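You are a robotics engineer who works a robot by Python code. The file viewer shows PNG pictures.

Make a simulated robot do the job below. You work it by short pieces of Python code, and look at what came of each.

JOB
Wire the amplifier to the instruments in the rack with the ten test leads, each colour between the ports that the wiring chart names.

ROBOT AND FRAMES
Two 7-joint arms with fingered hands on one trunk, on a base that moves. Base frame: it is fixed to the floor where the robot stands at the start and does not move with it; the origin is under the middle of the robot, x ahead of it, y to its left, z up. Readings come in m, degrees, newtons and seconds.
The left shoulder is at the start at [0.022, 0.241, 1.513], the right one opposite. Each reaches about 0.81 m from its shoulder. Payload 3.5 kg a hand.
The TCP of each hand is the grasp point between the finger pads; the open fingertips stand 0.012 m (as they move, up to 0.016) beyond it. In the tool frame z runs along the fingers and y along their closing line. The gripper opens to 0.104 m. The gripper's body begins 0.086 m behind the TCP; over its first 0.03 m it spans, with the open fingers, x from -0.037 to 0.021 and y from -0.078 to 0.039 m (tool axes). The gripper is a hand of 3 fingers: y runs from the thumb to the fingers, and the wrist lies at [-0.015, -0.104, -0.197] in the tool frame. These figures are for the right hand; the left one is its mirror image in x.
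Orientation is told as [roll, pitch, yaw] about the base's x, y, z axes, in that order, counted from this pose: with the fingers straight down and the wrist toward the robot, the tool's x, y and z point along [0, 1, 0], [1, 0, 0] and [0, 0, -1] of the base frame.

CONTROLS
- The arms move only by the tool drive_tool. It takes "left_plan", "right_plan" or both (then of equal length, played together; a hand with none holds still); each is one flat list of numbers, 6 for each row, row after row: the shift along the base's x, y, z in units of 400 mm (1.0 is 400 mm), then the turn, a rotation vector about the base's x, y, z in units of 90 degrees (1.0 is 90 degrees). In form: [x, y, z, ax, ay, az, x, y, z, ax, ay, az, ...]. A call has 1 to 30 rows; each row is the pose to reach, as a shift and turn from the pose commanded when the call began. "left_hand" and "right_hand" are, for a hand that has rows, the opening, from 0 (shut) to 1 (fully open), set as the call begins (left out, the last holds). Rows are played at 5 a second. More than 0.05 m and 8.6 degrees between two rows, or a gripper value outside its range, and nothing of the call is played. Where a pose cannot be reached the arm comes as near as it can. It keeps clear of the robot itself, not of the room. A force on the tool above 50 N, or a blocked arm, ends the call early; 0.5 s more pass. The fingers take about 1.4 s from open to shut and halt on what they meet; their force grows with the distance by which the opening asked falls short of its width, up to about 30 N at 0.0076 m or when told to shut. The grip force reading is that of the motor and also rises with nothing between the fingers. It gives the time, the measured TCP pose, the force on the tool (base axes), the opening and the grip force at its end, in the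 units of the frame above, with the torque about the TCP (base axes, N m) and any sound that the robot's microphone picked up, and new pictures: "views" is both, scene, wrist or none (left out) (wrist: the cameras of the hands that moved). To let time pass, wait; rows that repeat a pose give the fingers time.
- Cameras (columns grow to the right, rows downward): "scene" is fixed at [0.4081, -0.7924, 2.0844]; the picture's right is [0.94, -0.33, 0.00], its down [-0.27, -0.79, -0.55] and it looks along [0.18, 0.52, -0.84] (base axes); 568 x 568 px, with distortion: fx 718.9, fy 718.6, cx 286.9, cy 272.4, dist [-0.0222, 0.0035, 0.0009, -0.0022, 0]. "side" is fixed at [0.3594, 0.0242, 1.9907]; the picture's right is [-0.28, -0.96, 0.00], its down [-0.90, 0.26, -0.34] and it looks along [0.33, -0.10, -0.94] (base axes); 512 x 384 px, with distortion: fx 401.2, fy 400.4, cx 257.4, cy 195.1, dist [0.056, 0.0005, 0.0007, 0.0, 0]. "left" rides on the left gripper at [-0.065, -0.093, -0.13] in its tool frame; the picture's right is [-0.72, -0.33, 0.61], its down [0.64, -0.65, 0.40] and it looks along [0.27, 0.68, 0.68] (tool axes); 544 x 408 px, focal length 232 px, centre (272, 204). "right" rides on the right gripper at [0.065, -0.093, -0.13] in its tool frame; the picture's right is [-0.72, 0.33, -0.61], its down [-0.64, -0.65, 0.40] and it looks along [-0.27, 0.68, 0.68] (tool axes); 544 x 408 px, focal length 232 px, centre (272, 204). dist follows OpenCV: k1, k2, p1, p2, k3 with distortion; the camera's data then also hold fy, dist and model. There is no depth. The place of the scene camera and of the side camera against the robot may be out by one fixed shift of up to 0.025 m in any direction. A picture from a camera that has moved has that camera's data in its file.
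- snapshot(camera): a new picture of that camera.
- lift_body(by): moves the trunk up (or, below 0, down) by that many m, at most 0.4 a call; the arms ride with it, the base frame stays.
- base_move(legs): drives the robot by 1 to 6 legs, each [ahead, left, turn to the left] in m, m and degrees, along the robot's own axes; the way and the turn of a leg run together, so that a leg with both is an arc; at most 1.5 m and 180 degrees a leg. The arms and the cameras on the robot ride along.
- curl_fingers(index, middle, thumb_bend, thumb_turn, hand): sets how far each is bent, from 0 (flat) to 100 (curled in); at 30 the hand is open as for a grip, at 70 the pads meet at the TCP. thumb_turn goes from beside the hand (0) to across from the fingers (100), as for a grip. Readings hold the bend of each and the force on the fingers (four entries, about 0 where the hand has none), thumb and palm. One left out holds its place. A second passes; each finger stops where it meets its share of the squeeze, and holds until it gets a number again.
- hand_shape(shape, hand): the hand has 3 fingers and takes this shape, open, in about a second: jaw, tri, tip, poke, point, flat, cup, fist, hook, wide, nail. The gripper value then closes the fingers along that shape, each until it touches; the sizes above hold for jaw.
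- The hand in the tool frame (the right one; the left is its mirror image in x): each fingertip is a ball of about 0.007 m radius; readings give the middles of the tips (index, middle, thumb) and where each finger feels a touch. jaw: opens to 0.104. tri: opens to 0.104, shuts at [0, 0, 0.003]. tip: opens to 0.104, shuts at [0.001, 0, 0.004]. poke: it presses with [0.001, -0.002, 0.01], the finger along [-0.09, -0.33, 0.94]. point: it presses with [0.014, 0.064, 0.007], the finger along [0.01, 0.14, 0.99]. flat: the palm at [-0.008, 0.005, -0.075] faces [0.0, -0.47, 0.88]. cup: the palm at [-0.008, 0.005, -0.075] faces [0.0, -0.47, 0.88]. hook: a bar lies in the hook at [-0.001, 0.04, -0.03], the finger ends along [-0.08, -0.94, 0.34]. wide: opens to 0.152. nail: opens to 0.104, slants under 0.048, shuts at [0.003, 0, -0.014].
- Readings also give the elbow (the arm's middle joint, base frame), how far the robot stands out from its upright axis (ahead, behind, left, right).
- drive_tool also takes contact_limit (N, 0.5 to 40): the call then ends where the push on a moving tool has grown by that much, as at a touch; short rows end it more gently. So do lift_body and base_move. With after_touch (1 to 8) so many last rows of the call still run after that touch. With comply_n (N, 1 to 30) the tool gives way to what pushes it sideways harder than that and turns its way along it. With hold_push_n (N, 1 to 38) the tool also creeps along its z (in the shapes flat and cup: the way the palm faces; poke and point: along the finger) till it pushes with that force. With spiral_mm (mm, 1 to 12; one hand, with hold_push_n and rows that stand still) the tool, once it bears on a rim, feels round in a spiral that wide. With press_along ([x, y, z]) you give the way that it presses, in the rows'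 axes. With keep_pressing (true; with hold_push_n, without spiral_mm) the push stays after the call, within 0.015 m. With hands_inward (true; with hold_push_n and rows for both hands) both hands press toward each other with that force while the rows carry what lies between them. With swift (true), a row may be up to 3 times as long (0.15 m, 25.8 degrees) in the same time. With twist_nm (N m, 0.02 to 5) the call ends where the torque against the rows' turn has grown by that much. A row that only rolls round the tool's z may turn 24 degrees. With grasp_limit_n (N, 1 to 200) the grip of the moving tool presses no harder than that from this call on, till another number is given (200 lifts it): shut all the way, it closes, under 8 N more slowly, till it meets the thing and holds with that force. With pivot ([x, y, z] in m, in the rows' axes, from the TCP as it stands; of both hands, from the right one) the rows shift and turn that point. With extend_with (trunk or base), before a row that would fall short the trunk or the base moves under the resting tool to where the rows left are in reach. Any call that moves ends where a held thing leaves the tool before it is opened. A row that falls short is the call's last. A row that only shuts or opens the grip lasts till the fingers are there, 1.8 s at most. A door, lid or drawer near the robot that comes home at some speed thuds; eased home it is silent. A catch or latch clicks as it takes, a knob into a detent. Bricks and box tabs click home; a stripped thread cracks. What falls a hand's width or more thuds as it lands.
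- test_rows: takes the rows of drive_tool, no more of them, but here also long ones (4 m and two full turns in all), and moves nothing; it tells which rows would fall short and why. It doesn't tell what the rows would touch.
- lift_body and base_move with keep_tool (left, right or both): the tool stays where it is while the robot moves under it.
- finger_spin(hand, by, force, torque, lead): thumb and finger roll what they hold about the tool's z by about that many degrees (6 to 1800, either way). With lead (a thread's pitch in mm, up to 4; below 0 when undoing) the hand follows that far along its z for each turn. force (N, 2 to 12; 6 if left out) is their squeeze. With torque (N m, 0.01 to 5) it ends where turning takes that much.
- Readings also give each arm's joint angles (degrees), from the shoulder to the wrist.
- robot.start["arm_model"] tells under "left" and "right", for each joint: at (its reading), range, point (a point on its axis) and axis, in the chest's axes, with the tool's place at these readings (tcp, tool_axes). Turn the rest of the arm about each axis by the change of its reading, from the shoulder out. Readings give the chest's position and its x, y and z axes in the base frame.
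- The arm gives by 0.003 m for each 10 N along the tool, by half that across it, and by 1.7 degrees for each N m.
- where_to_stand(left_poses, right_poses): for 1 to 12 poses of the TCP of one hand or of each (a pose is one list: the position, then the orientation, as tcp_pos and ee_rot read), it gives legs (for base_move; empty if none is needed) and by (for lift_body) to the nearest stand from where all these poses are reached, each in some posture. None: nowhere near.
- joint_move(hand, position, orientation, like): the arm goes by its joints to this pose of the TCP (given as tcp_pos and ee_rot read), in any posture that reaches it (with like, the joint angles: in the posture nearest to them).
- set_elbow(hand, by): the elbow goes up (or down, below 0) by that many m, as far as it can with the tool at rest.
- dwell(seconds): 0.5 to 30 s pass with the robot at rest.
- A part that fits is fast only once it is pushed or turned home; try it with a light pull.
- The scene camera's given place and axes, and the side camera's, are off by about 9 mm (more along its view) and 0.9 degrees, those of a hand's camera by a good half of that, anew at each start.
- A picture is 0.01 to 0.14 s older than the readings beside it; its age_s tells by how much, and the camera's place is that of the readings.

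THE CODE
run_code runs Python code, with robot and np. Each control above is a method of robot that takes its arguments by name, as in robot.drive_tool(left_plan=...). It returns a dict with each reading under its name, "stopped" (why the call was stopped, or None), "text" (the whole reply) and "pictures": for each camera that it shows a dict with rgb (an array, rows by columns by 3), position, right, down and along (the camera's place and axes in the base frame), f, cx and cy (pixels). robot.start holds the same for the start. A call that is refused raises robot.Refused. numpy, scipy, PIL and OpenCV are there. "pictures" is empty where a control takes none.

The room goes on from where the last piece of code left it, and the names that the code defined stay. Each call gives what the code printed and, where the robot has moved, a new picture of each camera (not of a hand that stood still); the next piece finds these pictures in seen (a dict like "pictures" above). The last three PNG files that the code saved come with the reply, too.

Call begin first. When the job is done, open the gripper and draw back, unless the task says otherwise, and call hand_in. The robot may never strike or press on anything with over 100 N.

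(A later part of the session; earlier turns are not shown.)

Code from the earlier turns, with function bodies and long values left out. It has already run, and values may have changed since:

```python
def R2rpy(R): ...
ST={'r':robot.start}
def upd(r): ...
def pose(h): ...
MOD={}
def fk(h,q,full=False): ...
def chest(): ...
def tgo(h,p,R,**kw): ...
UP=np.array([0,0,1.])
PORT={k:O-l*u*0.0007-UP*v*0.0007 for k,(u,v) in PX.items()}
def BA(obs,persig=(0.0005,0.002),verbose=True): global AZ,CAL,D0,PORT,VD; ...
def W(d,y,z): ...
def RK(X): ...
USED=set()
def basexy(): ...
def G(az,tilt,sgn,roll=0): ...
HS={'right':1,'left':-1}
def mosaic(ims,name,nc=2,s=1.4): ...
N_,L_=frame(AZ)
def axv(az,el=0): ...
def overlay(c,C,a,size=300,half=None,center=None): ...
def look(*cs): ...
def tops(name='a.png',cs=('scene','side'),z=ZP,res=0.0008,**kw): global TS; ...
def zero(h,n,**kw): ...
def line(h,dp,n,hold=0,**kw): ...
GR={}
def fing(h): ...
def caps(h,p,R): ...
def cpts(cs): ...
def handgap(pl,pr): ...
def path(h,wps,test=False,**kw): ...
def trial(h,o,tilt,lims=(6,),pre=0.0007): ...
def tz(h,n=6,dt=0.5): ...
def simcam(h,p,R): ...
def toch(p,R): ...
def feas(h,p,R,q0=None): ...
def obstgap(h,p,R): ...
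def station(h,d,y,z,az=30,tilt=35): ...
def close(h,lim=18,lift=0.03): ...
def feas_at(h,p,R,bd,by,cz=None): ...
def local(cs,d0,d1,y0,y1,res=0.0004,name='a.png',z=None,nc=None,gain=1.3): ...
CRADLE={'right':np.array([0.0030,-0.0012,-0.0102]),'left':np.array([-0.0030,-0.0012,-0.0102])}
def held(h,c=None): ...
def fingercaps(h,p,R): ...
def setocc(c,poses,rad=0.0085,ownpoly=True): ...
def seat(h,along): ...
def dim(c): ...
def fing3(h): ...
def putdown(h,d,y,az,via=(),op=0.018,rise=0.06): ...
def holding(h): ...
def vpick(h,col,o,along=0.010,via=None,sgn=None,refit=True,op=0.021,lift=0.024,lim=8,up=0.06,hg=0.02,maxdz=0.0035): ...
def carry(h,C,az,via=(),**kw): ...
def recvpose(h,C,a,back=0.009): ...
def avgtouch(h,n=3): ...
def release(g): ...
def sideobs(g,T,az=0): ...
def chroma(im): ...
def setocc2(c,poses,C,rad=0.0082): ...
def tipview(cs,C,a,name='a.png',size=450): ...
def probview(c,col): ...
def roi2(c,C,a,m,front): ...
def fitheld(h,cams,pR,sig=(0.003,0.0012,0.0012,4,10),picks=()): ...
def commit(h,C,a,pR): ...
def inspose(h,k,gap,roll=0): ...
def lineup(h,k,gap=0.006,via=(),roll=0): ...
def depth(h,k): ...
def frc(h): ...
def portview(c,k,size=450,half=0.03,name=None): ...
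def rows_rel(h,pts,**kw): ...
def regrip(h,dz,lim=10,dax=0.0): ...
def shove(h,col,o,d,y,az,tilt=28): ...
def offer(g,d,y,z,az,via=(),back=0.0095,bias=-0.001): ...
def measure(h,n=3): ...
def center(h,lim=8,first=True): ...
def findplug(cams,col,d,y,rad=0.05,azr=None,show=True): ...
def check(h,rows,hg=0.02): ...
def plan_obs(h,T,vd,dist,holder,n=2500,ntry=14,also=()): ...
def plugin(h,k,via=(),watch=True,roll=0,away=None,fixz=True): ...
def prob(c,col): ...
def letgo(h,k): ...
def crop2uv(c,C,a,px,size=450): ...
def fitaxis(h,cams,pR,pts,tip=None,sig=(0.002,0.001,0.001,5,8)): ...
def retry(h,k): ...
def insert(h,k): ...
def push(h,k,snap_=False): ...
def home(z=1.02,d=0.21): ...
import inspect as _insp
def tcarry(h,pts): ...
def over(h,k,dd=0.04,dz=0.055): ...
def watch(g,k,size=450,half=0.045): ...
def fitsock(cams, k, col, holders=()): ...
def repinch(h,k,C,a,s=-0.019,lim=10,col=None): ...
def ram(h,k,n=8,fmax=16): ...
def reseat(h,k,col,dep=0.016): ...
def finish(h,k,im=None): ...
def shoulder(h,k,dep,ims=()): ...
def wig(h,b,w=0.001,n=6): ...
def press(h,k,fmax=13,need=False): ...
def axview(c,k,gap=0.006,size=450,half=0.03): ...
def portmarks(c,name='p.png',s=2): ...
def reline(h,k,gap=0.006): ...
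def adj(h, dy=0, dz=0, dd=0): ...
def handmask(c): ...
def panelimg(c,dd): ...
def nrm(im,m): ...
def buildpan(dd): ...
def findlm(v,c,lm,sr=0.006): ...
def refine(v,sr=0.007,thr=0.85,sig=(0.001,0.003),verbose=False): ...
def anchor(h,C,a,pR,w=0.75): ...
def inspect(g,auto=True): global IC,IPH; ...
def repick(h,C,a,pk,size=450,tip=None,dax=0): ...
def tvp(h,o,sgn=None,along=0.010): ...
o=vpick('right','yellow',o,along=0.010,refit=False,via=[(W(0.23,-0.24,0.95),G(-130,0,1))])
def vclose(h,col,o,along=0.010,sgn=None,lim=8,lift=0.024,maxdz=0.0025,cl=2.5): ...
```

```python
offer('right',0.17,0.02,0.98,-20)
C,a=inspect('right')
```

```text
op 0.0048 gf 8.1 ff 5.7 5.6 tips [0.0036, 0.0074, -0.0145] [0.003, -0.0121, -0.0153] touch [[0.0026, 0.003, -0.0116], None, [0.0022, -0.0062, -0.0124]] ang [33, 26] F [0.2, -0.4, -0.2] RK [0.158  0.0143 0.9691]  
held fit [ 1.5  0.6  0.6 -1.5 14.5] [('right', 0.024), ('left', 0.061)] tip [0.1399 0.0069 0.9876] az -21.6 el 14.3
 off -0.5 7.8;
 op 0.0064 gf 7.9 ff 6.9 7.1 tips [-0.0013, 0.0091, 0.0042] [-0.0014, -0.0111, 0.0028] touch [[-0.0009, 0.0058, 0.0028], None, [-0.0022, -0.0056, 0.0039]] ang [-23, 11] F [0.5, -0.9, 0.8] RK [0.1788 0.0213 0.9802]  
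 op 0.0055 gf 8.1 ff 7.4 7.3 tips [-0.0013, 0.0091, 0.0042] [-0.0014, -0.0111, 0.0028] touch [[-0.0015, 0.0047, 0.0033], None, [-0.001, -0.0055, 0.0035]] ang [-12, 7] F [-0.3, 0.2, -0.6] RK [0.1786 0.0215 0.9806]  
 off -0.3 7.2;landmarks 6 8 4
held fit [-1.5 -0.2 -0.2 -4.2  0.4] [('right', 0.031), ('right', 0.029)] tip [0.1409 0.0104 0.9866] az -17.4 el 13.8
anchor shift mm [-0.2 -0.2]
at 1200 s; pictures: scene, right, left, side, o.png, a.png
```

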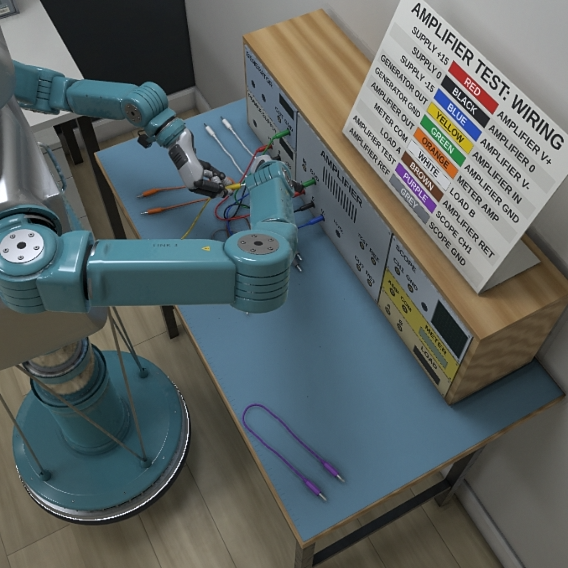

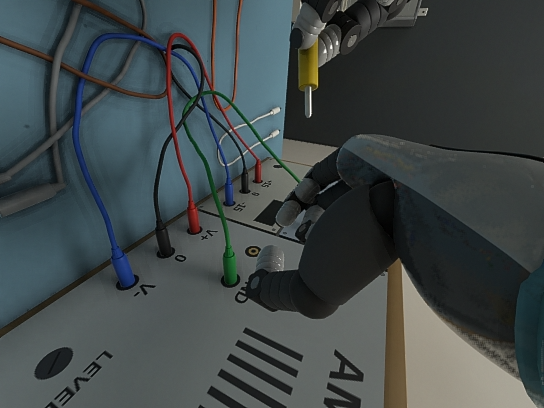

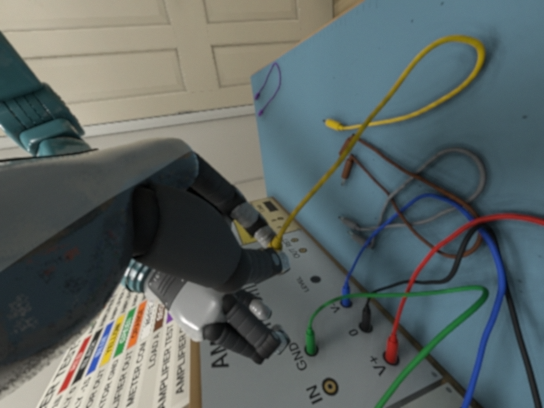

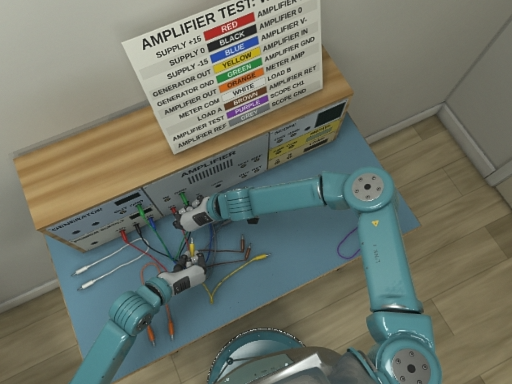

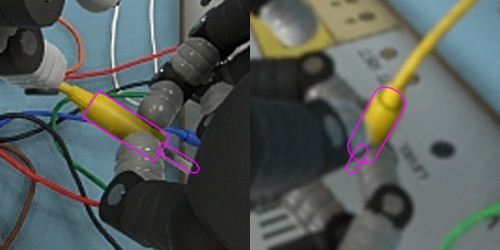

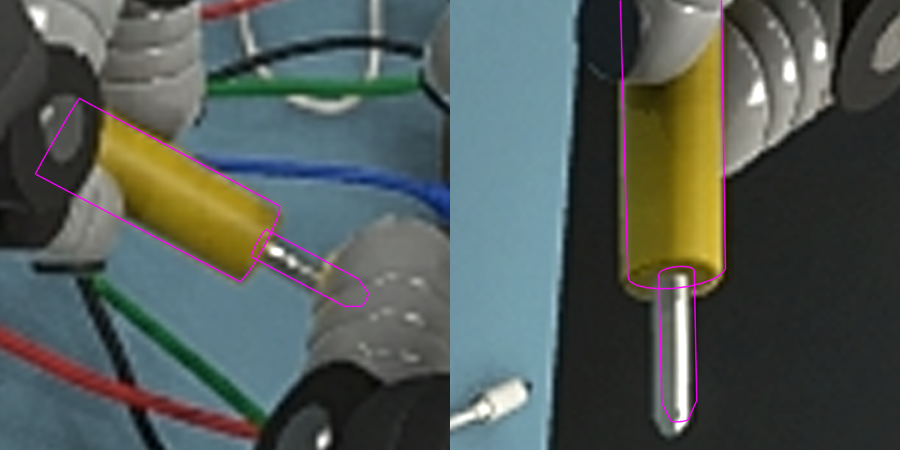

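```python
def pluggap(h,p,R,skip=()):
    A,r=cpts(caps(h,p,R));o={}
    for k in USED:
        if k not in skip:o[k]=round(float(min((np.linalg.norm(A-(PORT[k]-N_*dd),axis=1)-r-0.0055).min() for dd in(0.01,0.02,0.03,0.038))),3)
    return sorted(o.items(),key=lambda x:x[1])[:3]
GR['left']['C']=GR['left']['C']+GR['left']['a']*0.001
print(pluggap('left',*inspose('left','IN',-0.009)))
plugin('left','IN',via=over('left','IN',0.05,0.02))
```

```text
[('GG', 0.008), ('AG', 0.011), ('V+', 0.062)]
corr [-0.0022 -0.0004  0.001 ]
 op 0.0062 gf 8.3 ff 7.4 7.3 tips [-0.0007, 0.0104, 0.0036] [-0.0011, -0.0113, 0.0027] touch [[0.0003, 0.0048, 0.0029], None, [-0.0012, -0.0044, 0.0042]] ang [-7, 12] F [0.0, 0.7, 0.0] RK [0.0456 0.0275 0.9442]  
tip - port [ 0.0049 -0.0003  0.0001]
held fit [-0.7 -0.  -0.2 -0.1  1.8] [('right', 0.012)] tip [0.0056 0.0281 0.939 ] az -0.0 el -1.5
first touch [-0.0049  0.0006  0.0014] [-2.2  0.2 -0.1] 
nudge [-0.0069 -0.0011  0.0002] [ 2.7  1.1 -0.2] [-9, -1] 
 op 0.0001 gf 4.3 ff 0.1 0.0 tips [-0.0022, 0.0025, 0.0033] [0.0014, -0.0044, 0.0018] touch None ang None F [-0.55, -0.4, 0.29] RK [0.0479 0.0296 0.9426]  
  press [-0.0054  0.0006 -0.0002] [ 6.9 -0.8  2.7] 0.0 12.1 
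  press [-0.0087  0.0008  0.0017] [ 8.8 -0.4  1.8] 0.1 0.0 
  press [-0.0111 -0.0015  0.0032] [ 8.9 -1.2  2.7] 0.0 0.1 
  press [-0.0127 -0.0027  0.0051] [ 8.3 -2.1  2.1] 0.0 0.0 
  press [-0.0143 -0.0033  0.0066] [10.8 -2.3  2.5] 16.6 0.0 
  press [-0.0207 -0.0026  0.009 ] [2.3 0.2 3.8] 0.1 0.0 
  press [-0.0261 -0.0021  0.0107] [ 0.5 -0.3  1.3] 0.1 0.0 
NO SNAP HEARD
Traceback (most recent call last):
  File "code141", line 9, in <module>
    plugin('left','IN',via=over('left','IN',0.05,0.02))
    ~~~~~~^^^^^^^^^^^^^^^^^^^^^^^^^^^^^^^^^^^^^^^^^^^^^
  File "code79", line 37, in plugin
    finish(h,k,im)
    ~~~~~~^^^^^^^^
  File "code114", line 10, in finish
    shoulder(h,k,float(np.clip(-dp[0]-0.002,0.003,0.012)),[im,im2] if im is not None else [im2])
    ~~~~~~~~^^^^^^^^^^^^^^^^^^^^^^^^^^^^^^^^^^^^^^^^^^^^^^^^^^^^^^^^^^^^^^^^^^^^^^^^^^^^^^^^^^^^
  File "code114", line 18, in shoulder
    mosaic(list(ims)+[portview(c,k,300,0.03) for c in look(OTH[h],h)],'b.png',4,1);raise RuntimeError('no snap')
                                                                                   ^^^^^^^^^^^^^^^^^^^^^^^^^^^^^
RuntimeError: no snap
at 1231 s; pictures: scene, right, left, side, b.png
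```

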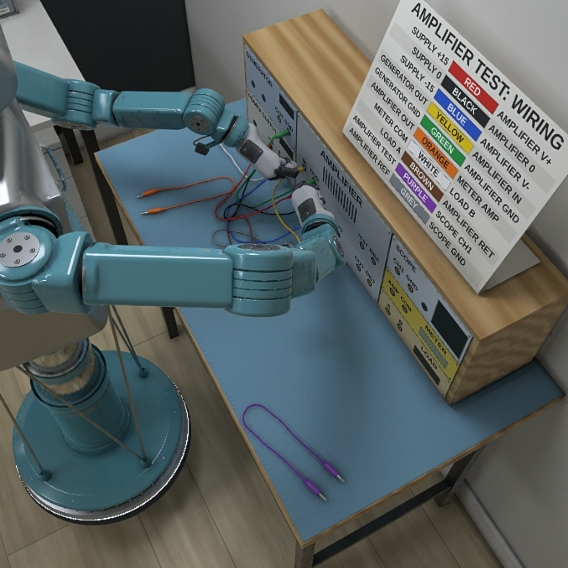

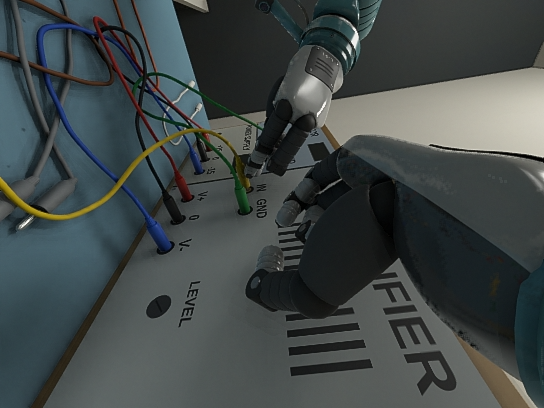

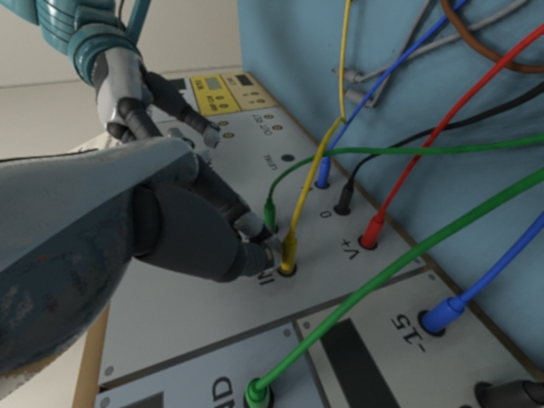

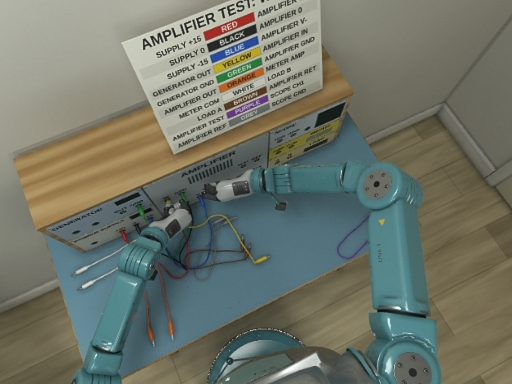

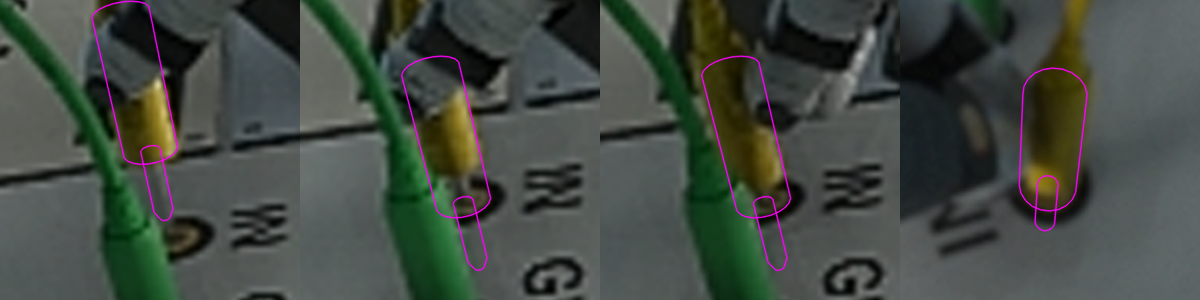

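```python
def press(h,k,fmax=13,need=False):
    sn=False
    for i in range(12):
        F=frc(h);dp=depth(h,k)
        if F[0]>=fmax and (sn or not need):break
        if dp[0]<-0.0205:break
        st=0.004 if F[0]<7 else 0.0025 if F[0]<17 else -0.001
        dy=np.clip(dp[1]+F[1]*0.0004,-0.0012,0.0012)-dp[1];dz=np.clip(dp[2]+F[2]*0.0004,-0.001,0.0016)-dp[2]
        r=wig(h,N_*st+L_*dy+UP*dz,w=0.0005 if F[0]<5 else 0.001 if F[0]<16 else 0.0016);sn=sn or 'snap' in str(r.get('heard',''))
        print('  press',depth(h,k),frc(h),r[h+'_finger forces'][0],r[h+'_finger forces'][4],r.get('heard',''))
    return sn
line('left',-N_*0.022+UP*0.004,3)
shoulder('left','IN',0.009)
```

```text
op 0.0 gf 9.6 ff 0.0 0.1 tips [-0.0008, 0.0049, 0.0045] [0.001, -0.0029, 0.0042] touch None ang None F [-1.18, -0.53, 0.21] RK [0.0453 0.0286 0.9434]  
  press [-0.0096 -0.0005  0.0013] [ 9.  -0.3  1.7] 0.0 9.7 
  press [-0.0124 -0.0003  0.0007] [ 8.5 -0.3  0.6] 0.0 9.7 
  press [-0.0148 -0.0008 -0.0001] [ 9.7 -0.9  1. ] 0.0 10.1 snap
  press [-0.0151 -0.0013  0.0002] [13.8 -0.2  0.9] 0.0 13.2 
SNAP
at 1253 s; pictures: scene, left, side, b.png
```

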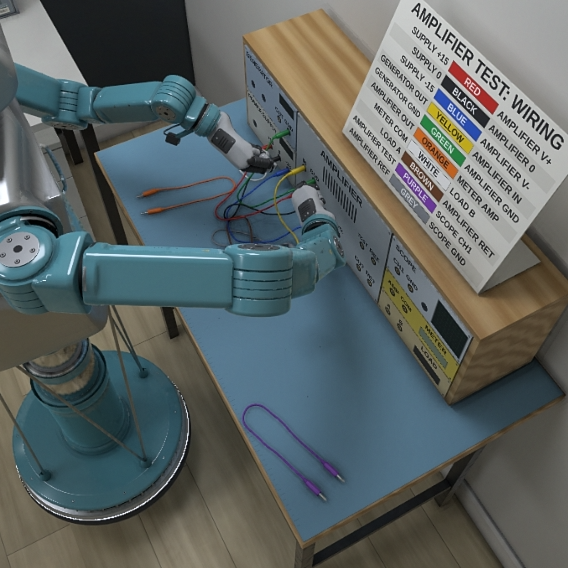

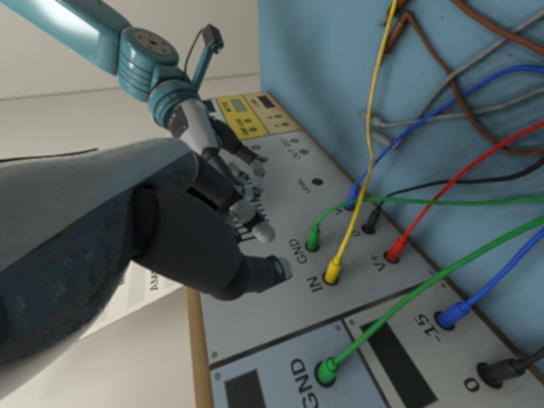

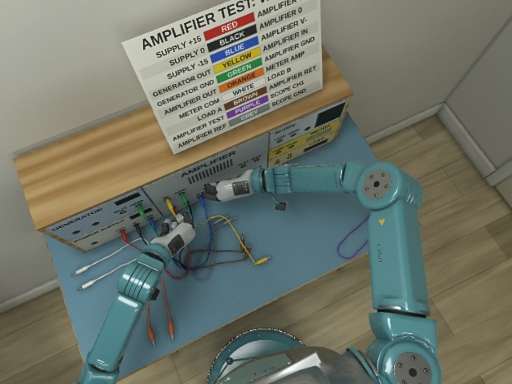

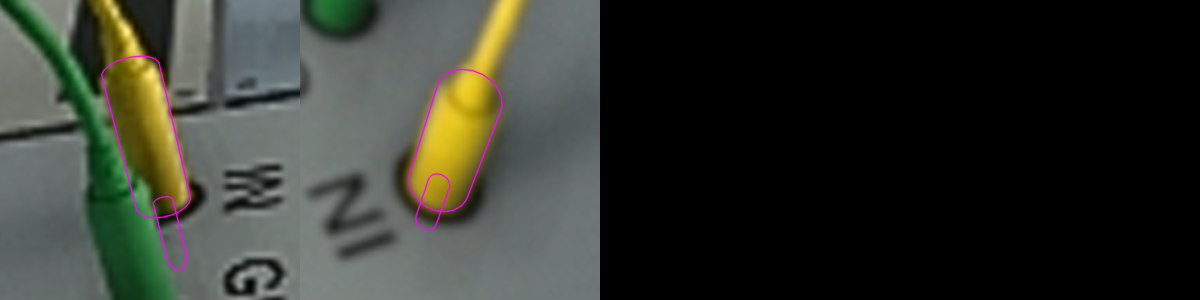

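```python
def clear(h,d=0.19,z=1.05,az=None,tilt=30):
    by=RK(basexy()[0])[1];p,R=pose(h);q=RK(p)
    path(h,[(W(max(q[0]+0.02,0.12),q[1]-HS[h]*0.03,max(q[2]+0.03,1.0)),R),(W(d,by-HS[h]*0.19,z),G(HS[h]*5 if az is None else az,tilt,HS[h]))],hg=0.005)
clear('right');clear('left')
tgo('right',W(0.21,-0.20,0.96),G(-75,0,1))
TS=look('right','scene','side')
o=findplug(TS[:1],'yellow',0.245,-0.16,rad=0.04)
local(TS,0.08,0.33,-0.0,-0.28,res=0.0006)
```

```text
yellow 0.91 d 0.2454 y -0.1399 z 0.8258 az -91.3 el -0.0 [('right', 0.88)]
at 1262 s; pictures: scene, right, left, side, f.png, a.png
```

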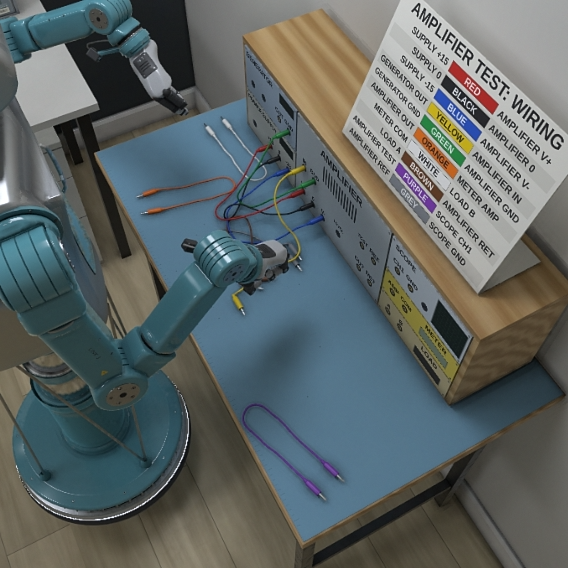

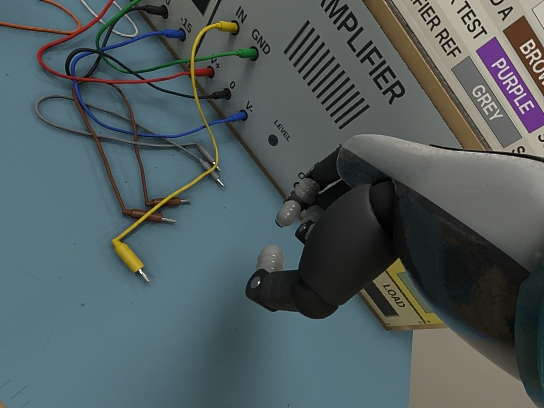

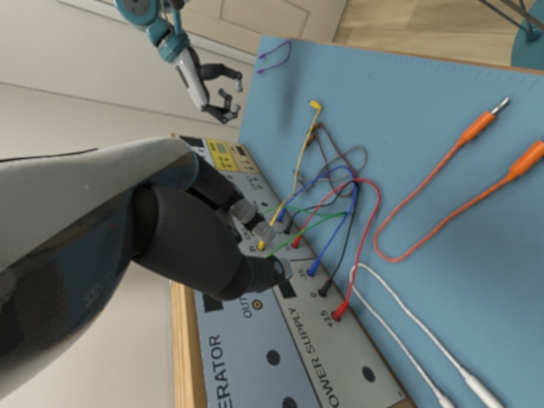

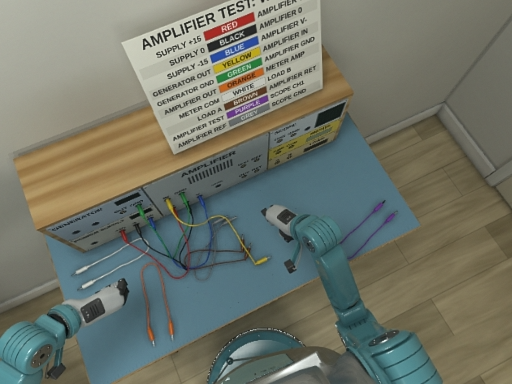

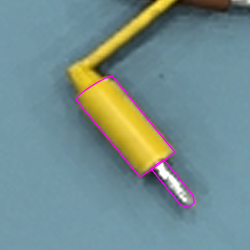

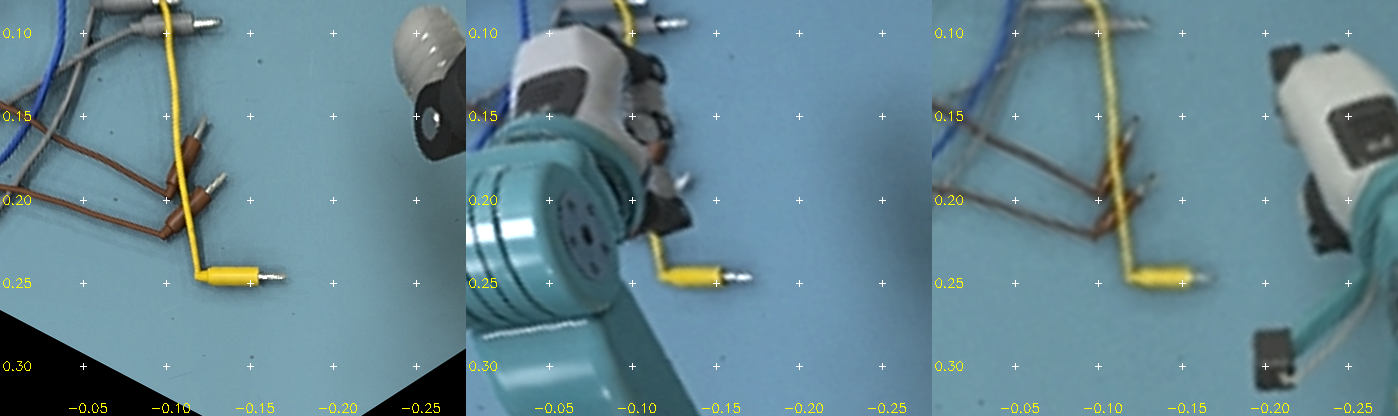

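```python
o=vpick('right','yellow',o,along=0.010,refit=False)
carry('right',W(0.19,0.06,1.01),-20,via=[(W(0.24,-0.13,0.97),-75),(W(0.24,-0.04,1.02),-40)],step=0.02)
offer('right',0.175,0.08,0.99,-20)
C,a=inspect('right')
```

```text
Traceback (most recent call last):
  File "code144", line 2, in <module>
    o=vpick('right','yellow',o,along=0.010,refit=False)
  File "code51", line 12, in vpick
    if not t.startswith('every row'):raise RuntimeError('TEST '+t)
                                     ^^^^^^^^^^^^^^^^^^^^^^^^^^^^^
RuntimeError: TEST right hand would fall short: row 1, 2, 3, 4, 5 (row 1: joint 5, 7 at its end (1 is at the shoulder); short by 0.036 m and 6.0 degrees; another posture of the arm reaches the last pose; with extend_with the robot looks for a place from which the rows are in reach)
right fingertips at the last pose, as now bent (base frame): [[0.583, -0.046, 0.828], [0.563, -0.061, 0.862], [0.546, -0.052, 0.828]]
at 1262 s; pictures: scene, side
```

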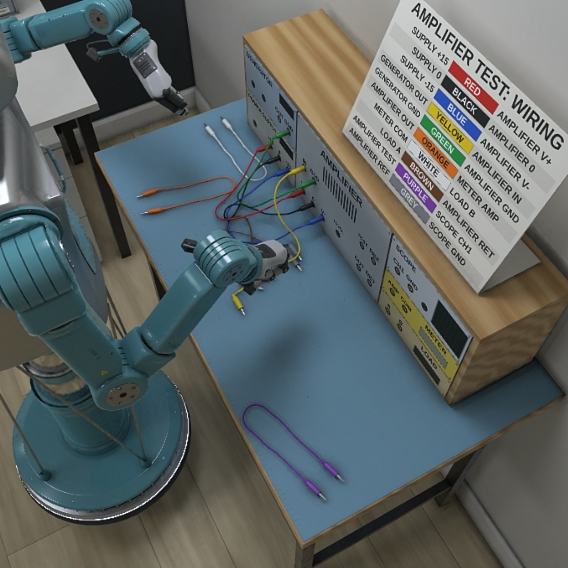

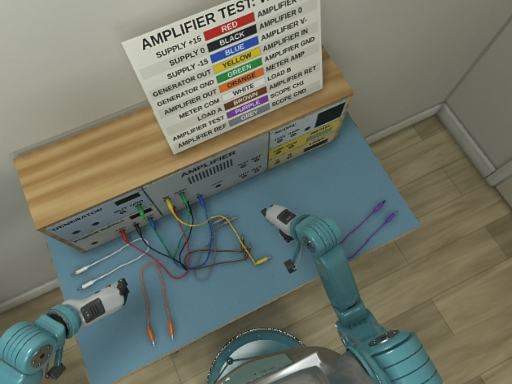

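```python
print(ST['r']['right_joint angles'],ST['r'].get('right_elbow'))
upd(robot.set_elbow(hand='right',by=0.15));print(ST['r']['right_joint angles'],ST['r'].get('right_elbow'),RK(pose('right')[0]))
p,R=tvp('right',o);print(path('right',[(p+UP*0.06,R),(p,R)],test=True)['text'][:300])
```

```text
[7.4, 6.7, 1.8, 132.2, -163.8, 98.5, 172.5] [0.3089, -0.206, 0.9838]
[7.4, 6.8, 1.7, 132.3, -163.8, 98.5, 172.5] [0.3085, -0.2051, 0.9799] [ 0.2103 -0.2026  0.961 ]
(-99, array([ -14.2732,   -0.9121,    4.8467,  116.3075, -161.    ,   59.7657,  169.    ]))
right hand would fall short: row 1, 2, 3, 4, 5 (row 1: joint 5, 7 at its end (1 is at the shoulder); short by 0.036 m and 6.0 degrees; another posture of the arm reaches the last pose; with extend_with the robot looks for a place from which the rows are in reach)
right fingertips at the last pose, a
at 1262 s; pictures: scene, side
```

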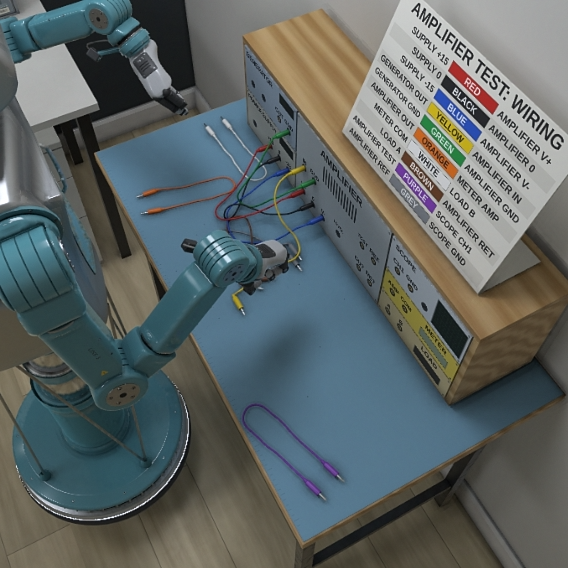

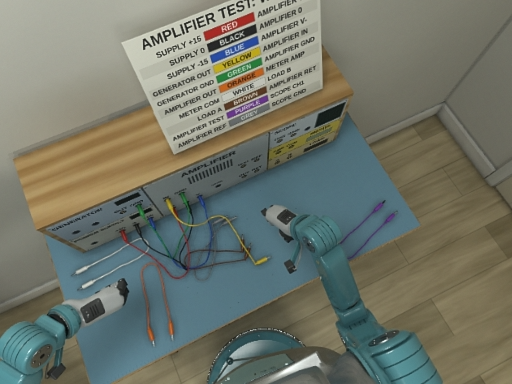

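```python
print(MOD['right']['rng'].tolist())
def fkw(h,q):
    c,A=chest();p,R=fk(h,q);return c+A@p,A@R
def swing(h,q0,q1):
    o=[]
    for t in np.linspace(0,1,21):
        p,R=fkw(h,q0+(q1-q0)*t);A,r=cpts(caps(h,p,R));o.append(np.r_[RK(p),(D0-A@N_-r).min(),(A[:,2]-r).min(),handgap(pose('left'),(p,R)) if h=='right' else handgap((p,R),pose('right'))])
    o=np.array(o);return np.round(o.min(0),2),np.round(o.max(0)[:3],2)
for (d_,y_,z_,az,tilt) in[(0.25,-0.3,1.15,0,60),(0.25,-0.45,1.15,-20,70),(0.25,-0.3,1.15,20,80),(0.3,-0.5,1.15,-30,60),(0.25,-0.25,1.2,30,60),(0.22,-0.3,1.15,0,90)]:
    p,R=W(d_,y_,z_),G(az,tilt,1);m,q0=feas('right',p,R);q1g=q0.copy();q1g[4]+=180;q1g[5]*=-1;q1g[6]-=180;m1,q1=feas('right',p,R,q1g)
    print((d_,y_,z_,az,tilt),round(m),np.round(q0),round(m1),np.round(q1),*swing('right',q0,q1))
```

```text
[[-66.0, 170.0], [-23.0, 147.0], [-147.0, 147.0], [2.0, 144.0], [-164.0, 164.0], [-115.0, 115.0], [-172.0, 172.0]]
(0.25, -0.3, 1.15, 0, 60) -99 [-16.  44.  47. 141. -84.  70.  90.] -99 [-15.  43.  46. 141.  95. -71. -90.] [ 0.18 -0.43  1.15  0.17  1.13  0.41] [ 0.25 -0.25  1.4 ]
(0.25, -0.45, 1.15, -20, 70) 13 [-21.  33.  62. 131. -88.  66.  75.] 13 [ -18.   31.   62.  131.   90.  -70. -105.] [ 0.24 -0.61  1.15  0.22  1.11  0.55] [ 0.29 -0.42  1.38]
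(0.25, -0.3, 1.15, 20, 80) 16 [-20.  39.  44. 128. -59.  70.  44.] 16 [  -8.   30.   46.  128.  114.  -83. -129.] [ 0.17 -0.53  1.14  0.16  1.08  0.43] [ 0.25 -0.3   1.34]
(0.3, -0.5, 1.15, -30, 60) 14 [-24.  34.  74. 130. -89.  76.  87.] 14 [-22.  33.  73. 130.  90. -78. -93.] [ 0.28 -0.65  1.15  0.26  1.13  0.59] [ 0.35 -0.46  1.41]
(0.25, -0.25, 1.2, 30, 60) 16 [  2.  60.  31. 128. -58.  76.  74.] 16 [   7.   55.   30.  128.  119.  -81. -103.] [ 0.12 -0.39  1.2   0.11  1.18  0.4 ] [ 0.25 -0.22  1.45]
(0.22, -0.3, 1.15, 0, 90) 6 [-31.  36.  37. 138. -71.  37.  39.] 6 [ -17.   21.   40.  138.   98.  -57. -134.] [ 0.2  -0.47  1.14  0.18  1.05  0.42] [ 0.22 -0.3   1.26]
at 1262 s; pictures: none, as the robot has not moved
```

```python
def flipback(h):
    by=RK(basexy()[0])[1];s=HS[h];p,R=W(0.3,by-s*0.52,1.15),G(-s*30,60,s)
    wps=[(pose(h)[0]+UP*0.1,pose(h)[1]),(p,R)];t=path(h,wps,test=True)['text'];print(t[:200])
    path(h,wps);q0=np.array(ST['r'][h+'_joint angles']);print(q0)
    if q0[5]*1<0:return
    q1=q0.copy();q1[4]+=180*(1 if q0[4]<0 else -1);q1[5]*=-1;q1[6]+=180*(1 if q0[6]<0 else -1);p,R=pose(h);m,q1=feas(h,p,R,q1);print(m,q1,swing(h,q0,q1))
    if m<3 or swing(h,q0,q1)[0][3]<0.15:raise RuntimeError('flip unsafe')
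    r=upd(robot.joint_move(hand=h,position=[float(x) for x in p],orientation=[float(x) for x in R2rpy(R)],like=[float(x) for x in q1]));print(r[h+'_joint angles'],r['stopped'],RK(pose(h)[0]))
flipback('right')
```

```text
right hand would fall short: row 3, 4, 5, 6, 7, 8, 9, 10, 11, 12, 13, 14 (row 3: joint 5, 6, 7 at its end (1 is at the shoulder); short by 0.033 m and 0.0 degrees; another posture of the arm reaches t
SHORT right 0.3352 73.7 [18.6, 4.2, 3.6, 136.9, -163.8, 114.6, 172.9]
[  18.6    4.2    3.6  136.9 -163.8  114.6  172.9]
7.1680851028779955 [ 23.5483  41.9822 -17.5355 136.8319  39.4121 -94.9103  29.6746] (array([ 0.09, -0.2 ,  1.03,  0.07,  1.01,  0.23]), array([ 0.21, -0.05,  1.38]))
Traceback (most recent call last):
  File "code148", line 10, in <module>
    flipback('right')
    ~~~~~~~~^^^^^^^^^
  File "code148", line 8, in flipback
    if m<3 or swing(h,q0,q1)[0][3]<0.15:raise RuntimeError('flip unsafe')
                                        ^^^^^^^^^^^^^^^^^^^^^^^^^^^^^^^^^
RuntimeError: flip unsafe
at 1263 s; pictures: scene, right, side
```

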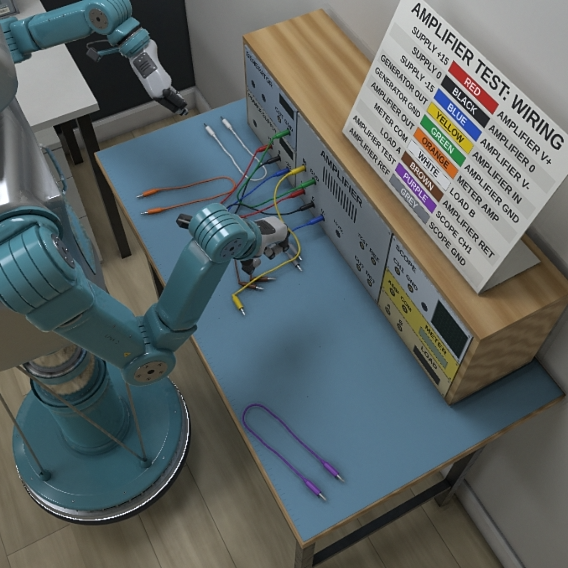

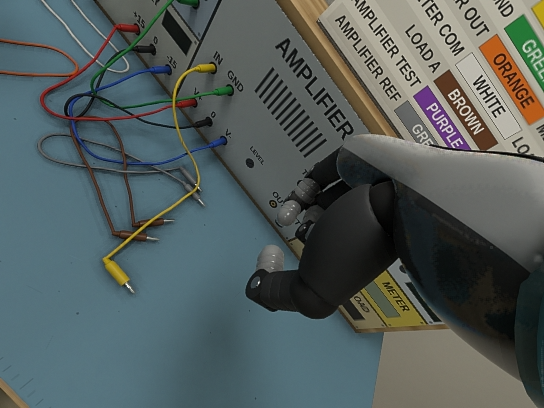

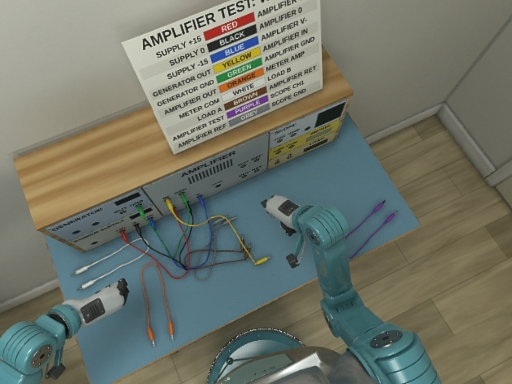

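```python
def jmove(h,p,R,qg,dmin=0.1,zmin=0.98):
    q0=np.array(ST['r'][h+'_joint angles']);m,q1=feas(h,p,R,qg);sw=swing(h,q0,q1);print(m,np.round(q1),*sw)
    if m<3 or sw[0][3]<dmin or sw[0][4]<zmin or sw[0][5]<0.08:raise RuntimeError('unsafe')
    r=upd(robot.joint_move(hand=h,position=[float(x) for x in p],orientation=[float(x) for x in R2rpy(R)],like=[float(x) for x in q1]));print(r[h+'_joint angles'],r['stopped'],RK(pose(h)[0]))
p,R=W(0.3,-0.5,1.15),G(-30,60,1)
jmove('right',p,R,[-24,34,74,130,-89,76,87])
jmove('right',p,R,[-22,33,73,130,90,-78,-93])
```

```text
14.028455277946733 [-26.  35.  74. 130. -88.  74.  87.] [ 0.21 -0.5   0.99  0.16  0.98  0.32] [ 0.3  -0.2   1.15]
[-39.3, 37.9, 75.8, 130.0, -83.5, 62.7, 86.3] None [ 0.3006 -0.4993  1.1511]
14.017581847091918 [-21.  34.  74. 130.  90. -79. -93.] [ 0.27 -0.65  1.15  0.26  1.13  0.6 ] [ 0.33 -0.47  1.39]
[-47.2, 39.3, 77.3, 130.0, 99.5, -56.0, -94.3] None [ 0.2992 -0.5002  1.1494]
at 1270 s; pictures: scene, right, side
```

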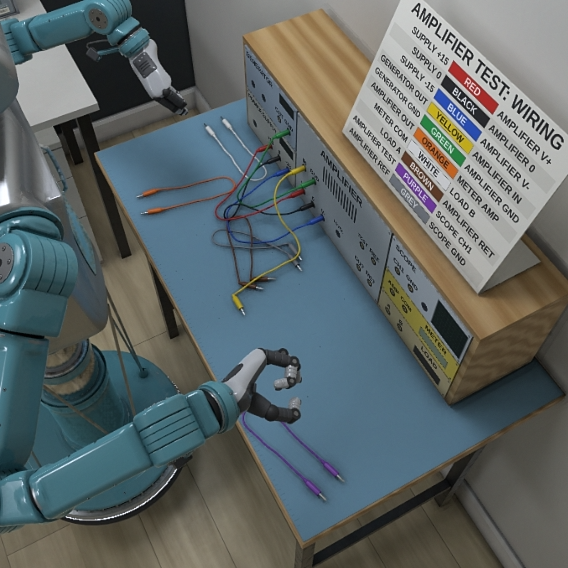

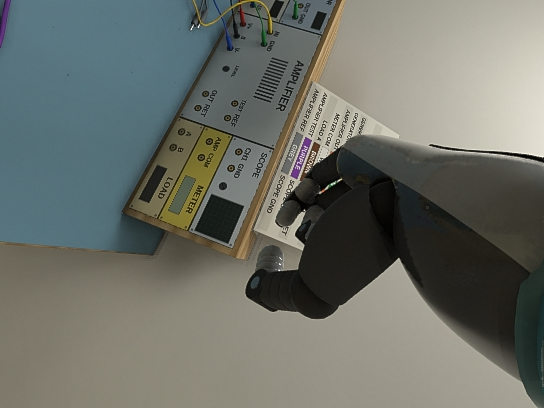

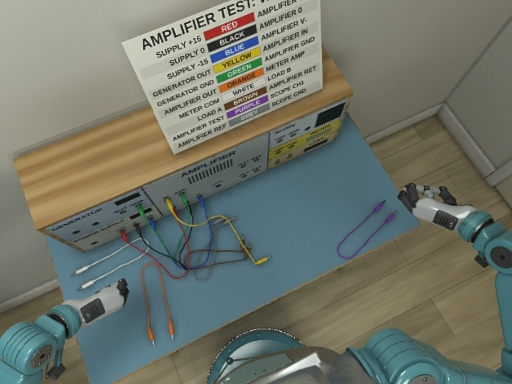

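```python
src=_insp.getsource(plan_obs).replace("if m>10:return","if m>10 and q[5]<-28:return").replace("ntry=14","ntry=30")
exec(src,globals())
tgo('right',W(0.22,-0.3,1.02),G(-40,20,1))
tgo('right',W(0.21,-0.20,0.96),G(-75,0,1));print(ST['r']['right_joint angles'])
TS=look('right')
o=findplug(TS[:1],'yellow',0.245,-0.14,rad=0.02)
o=vpick('right','yellow',o,along=0.010,refit=False)
carry('right',W(0.19,0.06,1.01),-20,via=[(W(0.24,-0.13,0.97),-75),(W(0.24,-0.04,1.02),-40)],step=0.02)
offer('right',0.175,0.08,0.99,-20)
C,a=inspect('right')
```

```text
[-64.2, 125.9, 35.6, 132.8, 25.4, -46.7, 94.0]
yellow 0.91 d 0.2454 y -0.1399 z 0.8257 az -91.3 el 0.3 [('right', 0.88)]
Traceback (most recent call last):
  File "code150", line 8, in <module>
    o=vpick('right','yellow',o,along=0.010,refit=False)
  File "code51", line 12, in vpick
    if not t.startswith('every row'):raise RuntimeError('TEST '+t)
                                     ^^^^^^^^^^^^^^^^^^^^^^^^^^^^^
RuntimeError: TEST right hand would fall short: row 2, 3, 4, 5 (row 2: joint 1, 2 at its end (1 is at the shoulder); short by 0.02 m and 3.0 degrees; another posture of the arm reaches the last pose; with extend_with the robot looks for a place from which the rows are in reach)
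right fingertips at the last pose, as now bent (base frame): [[0.583, -0.048, 0.828], [0.563, -0.063, 0.862], [0.546, -0.055, 0.829]]
at 1274 s; pictures: scene, right, side, f.png
```

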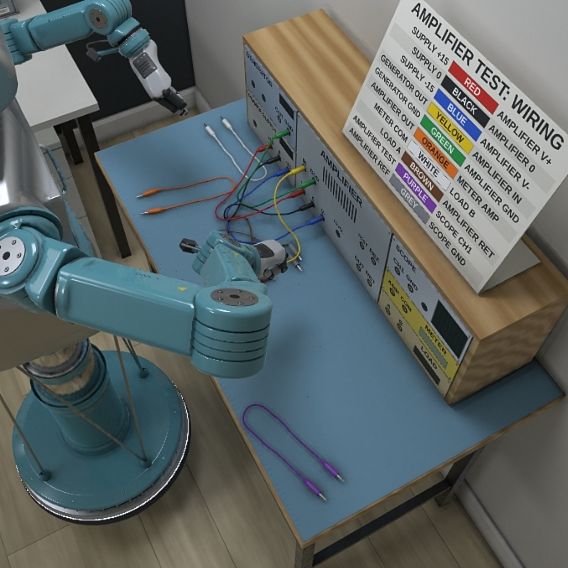

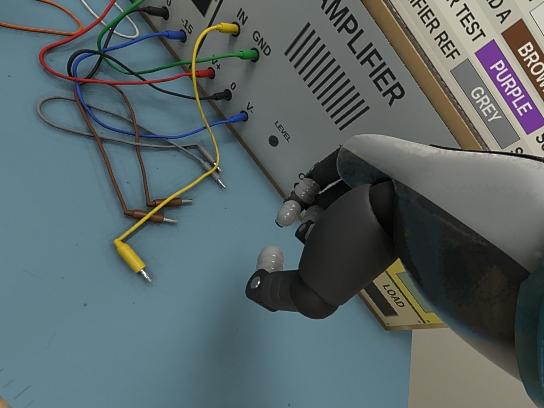

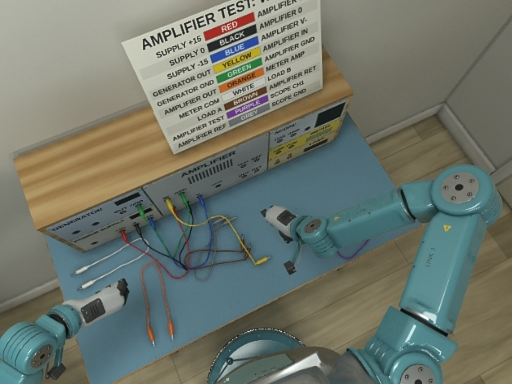

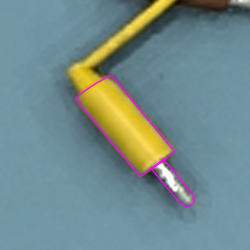

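```python
print(ST['r'].get('right_elbow'))
upd(robot.set_elbow(hand='right',by=-0.25));print(ST['r']['right_joint angles'],ST['r'].get('right_elbow'),RK(pose('right')[0]))
p,R=tvp('right',o);print(path('right',[(p+UP*0.06,R),(p,R)],test=True)['text'][:300])
```

```text
[0.4849, -0.3753, 1.3266]
[-64.2, 125.8, 35.6, 132.9, 25.4, -46.8, 94.0] [0.4849, -0.3753, 1.3266] [ 0.2106 -0.1998  0.9614]
(-99, array([-63.    , 144.    ,  15.8157, 130.2472,   8.1655, -42.9323, 138.4498]))
right hand would fall short: row 2, 3, 4, 5 (row 2: joint 1, 2 at its end (1 is at the shoulder); short by 0.02 m and 3.0 degrees; another posture of the arm reaches the last pose; with extend_with the robot looks for a place from which the rows are in reach)
right fingertips at the last pose, as no
at 1274 s; pictures: scene, side
```

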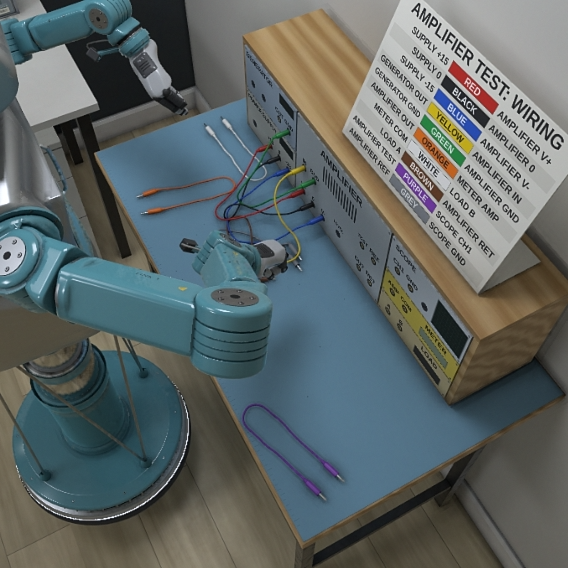

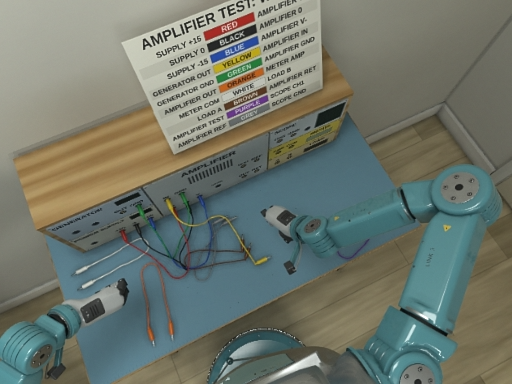

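```python
tgo('right',W(0.24,-0.33,1.06),G(-50,10,1));q0=np.array(ST['r']['right_joint angles']);print(q0)
p,R=pose('right')
for qg in([10,45,-10,125,20,-90,20],[0,50,10,125,30,-80,20]):
    m,q1=feas('right',p,R,qg);print(m,np.round(q1),*swing('right',q0,q1))
jmove('right',p,R,[0,50,10,125,30,-80,20],dmin=0.1,zmin=0.93)
```

```text
[ -6.3 132.2 -22.  132.8  44.4  -1.9  48.7]
11.134236595675588 [-12.  67.  24. 133.  74. -70. -10.] [ 0.2  -0.33  1.06  0.16  1.04  0.43] [ 0.24 -0.31  1.06]
11.134225327822975 [-12.  68.  24. 133.  74. -70. -10.] [ 0.2  -0.33  1.06  0.16  1.04  0.43] [ 0.24 -0.31  1.06]
11.134225327822975 [-12.  68.  24. 133.  74. -70. -10.] [ 0.2  -0.33  1.06  0.16  1.04  0.43] [ 0.24 -0.31  1.06]
[-12.3, 67.5, 23.9, 132.9, 74.2, -70.3, -10.4] None [ 0.2418 -0.3293  1.0577]
at 1278 s; pictures: scene, right, side
```

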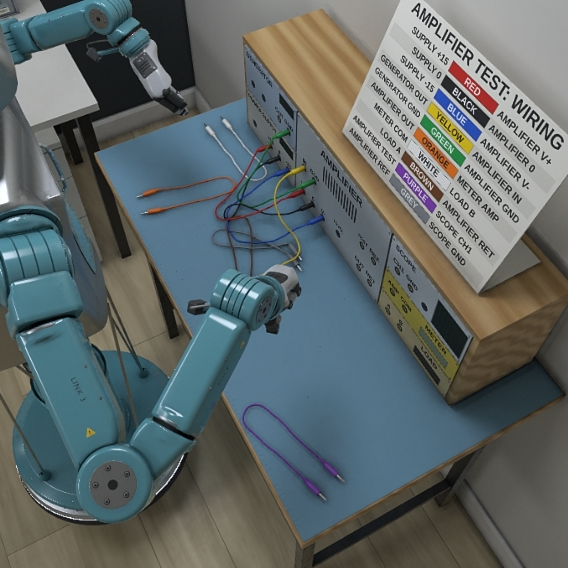

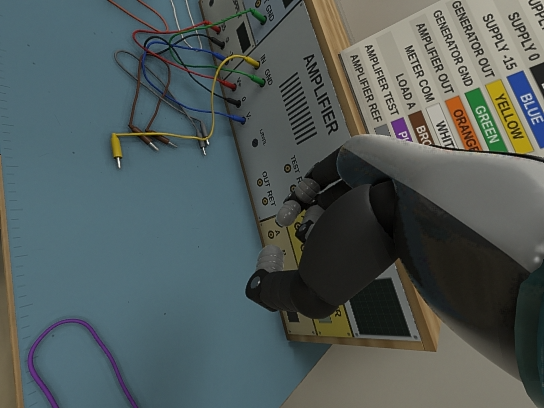

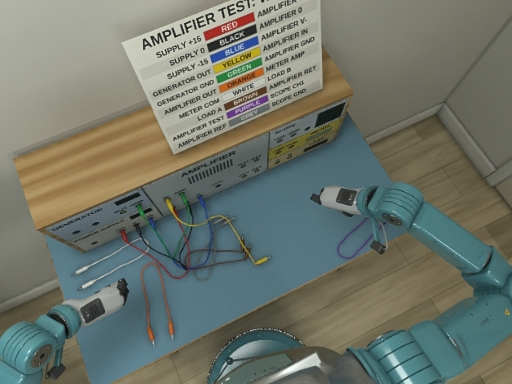

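```python
tgo('right',W(0.22,-0.20,0.95),G(-80,0,1));print(ST['r']['right_joint angles'])
o=vpick('right','yellow',o,along=0.010,refit=False)
carry('right',W(0.19,0.06,1.01),-20,via=[(W(0.24,-0.13,0.97),-75),(W(0.24,-0.04,1.02),-40)],step=0.02)
print(ST['r']['right_joint angles'])
offer('right',0.175,0.08,0.99,-20)
C,a=inspect('right')
```

```text
[12.7, 42.9, -24.8, 134.1, 24.3, -83.6, 35.8]
touch dz 0.0005 [[0.0061, 0.0127, -0.0075], None, None] True
 op 0.0055 gf 8.2 ff 5.8 5.7 tips [0.0042, 0.0083, -0.0148] [0.0018, -0.0126, -0.0148] touch [[0.003, 0.0042, -0.0131], None, [0.0037, -0.0068, -0.0134]] ang [23, 14] F [1.1, -0.4, 0.0] RK [ 0.2439 -0.1538  0.837 ]  
 op 0.0055 gf 8.3 ff 5.8 5.3 tips [0.0042, 0.0083, -0.0148] [0.0018, -0.0126, -0.0148] touch [[0.0031, 0.0038, -0.0115], None, [0.0025, -0.0055, -0.0127]] ang [36, 16] F [-0.5, -0.3, -0.9] RK [0.1772 0.0574 0.9985]  
[48.0, 9.8, -47.4, 100.3, 49.6, -83.5, -9.2]
 op 0.0056 gf 7.6 ff 6.1 5.7 tips [0.0042, 0.0083, -0.0148] [0.0042, -0.0117, -0.0152] touch [[0.0018, 0.0033, -0.0104], None, [0.0025, -0.0053, -0.0123]] ang [41, 24] F [0.0, -0.3, 0.0] RK [0.1619 0.0769 0.9789]  
held fit [ 0.7  0.1 -0.1 -1.7  8.7] [('right', 0.027), ('left', 0.038)] tip [0.1453 0.0684 0.9945] az -21.5 el 8.9
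 off -0.1 9.3;
 op 0.0033 gf 8.3 ff 7.7 7.7 tips [-0.0014, 0.0094, 0.0048] [-0.0008, -0.0122, 0.0024] touch [[0.0008, 0.0044, 0.0044], None, [-0.0006, -0.0052, 0.0042]] ang [-5, 14] F [0.1, 0.3, -0.9] RK [0.1849 0.0841 0.9902]  
 op 0.0033 gf 8.2 ff 7.7 7.6 tips [-0.0014, 0.0094, 0.0048] [-0.0008, -0.0122, 0.0024] touch [[-0.0009, 0.0043, 0.0048], None, [-0.0009, -0.0062, 0.0034]] ang [0, 9] F [-0.2, -0.1, 0.7] RK [0.1849 0.0841 0.9902]  
 off -0.2 7.7;landmarks 0 7 2
held fit [-1.9  0.1 -0.9 -5.6  2.6] [('right', 0.02), ('right', 0.027)] tip [0.1454 0.0736 0.9921] az -15.9 el 6.2
anchor shift mm [ 0.  -0.9]
at 1305 s; pictures: scene, right, left, side, o.png, a.png
```

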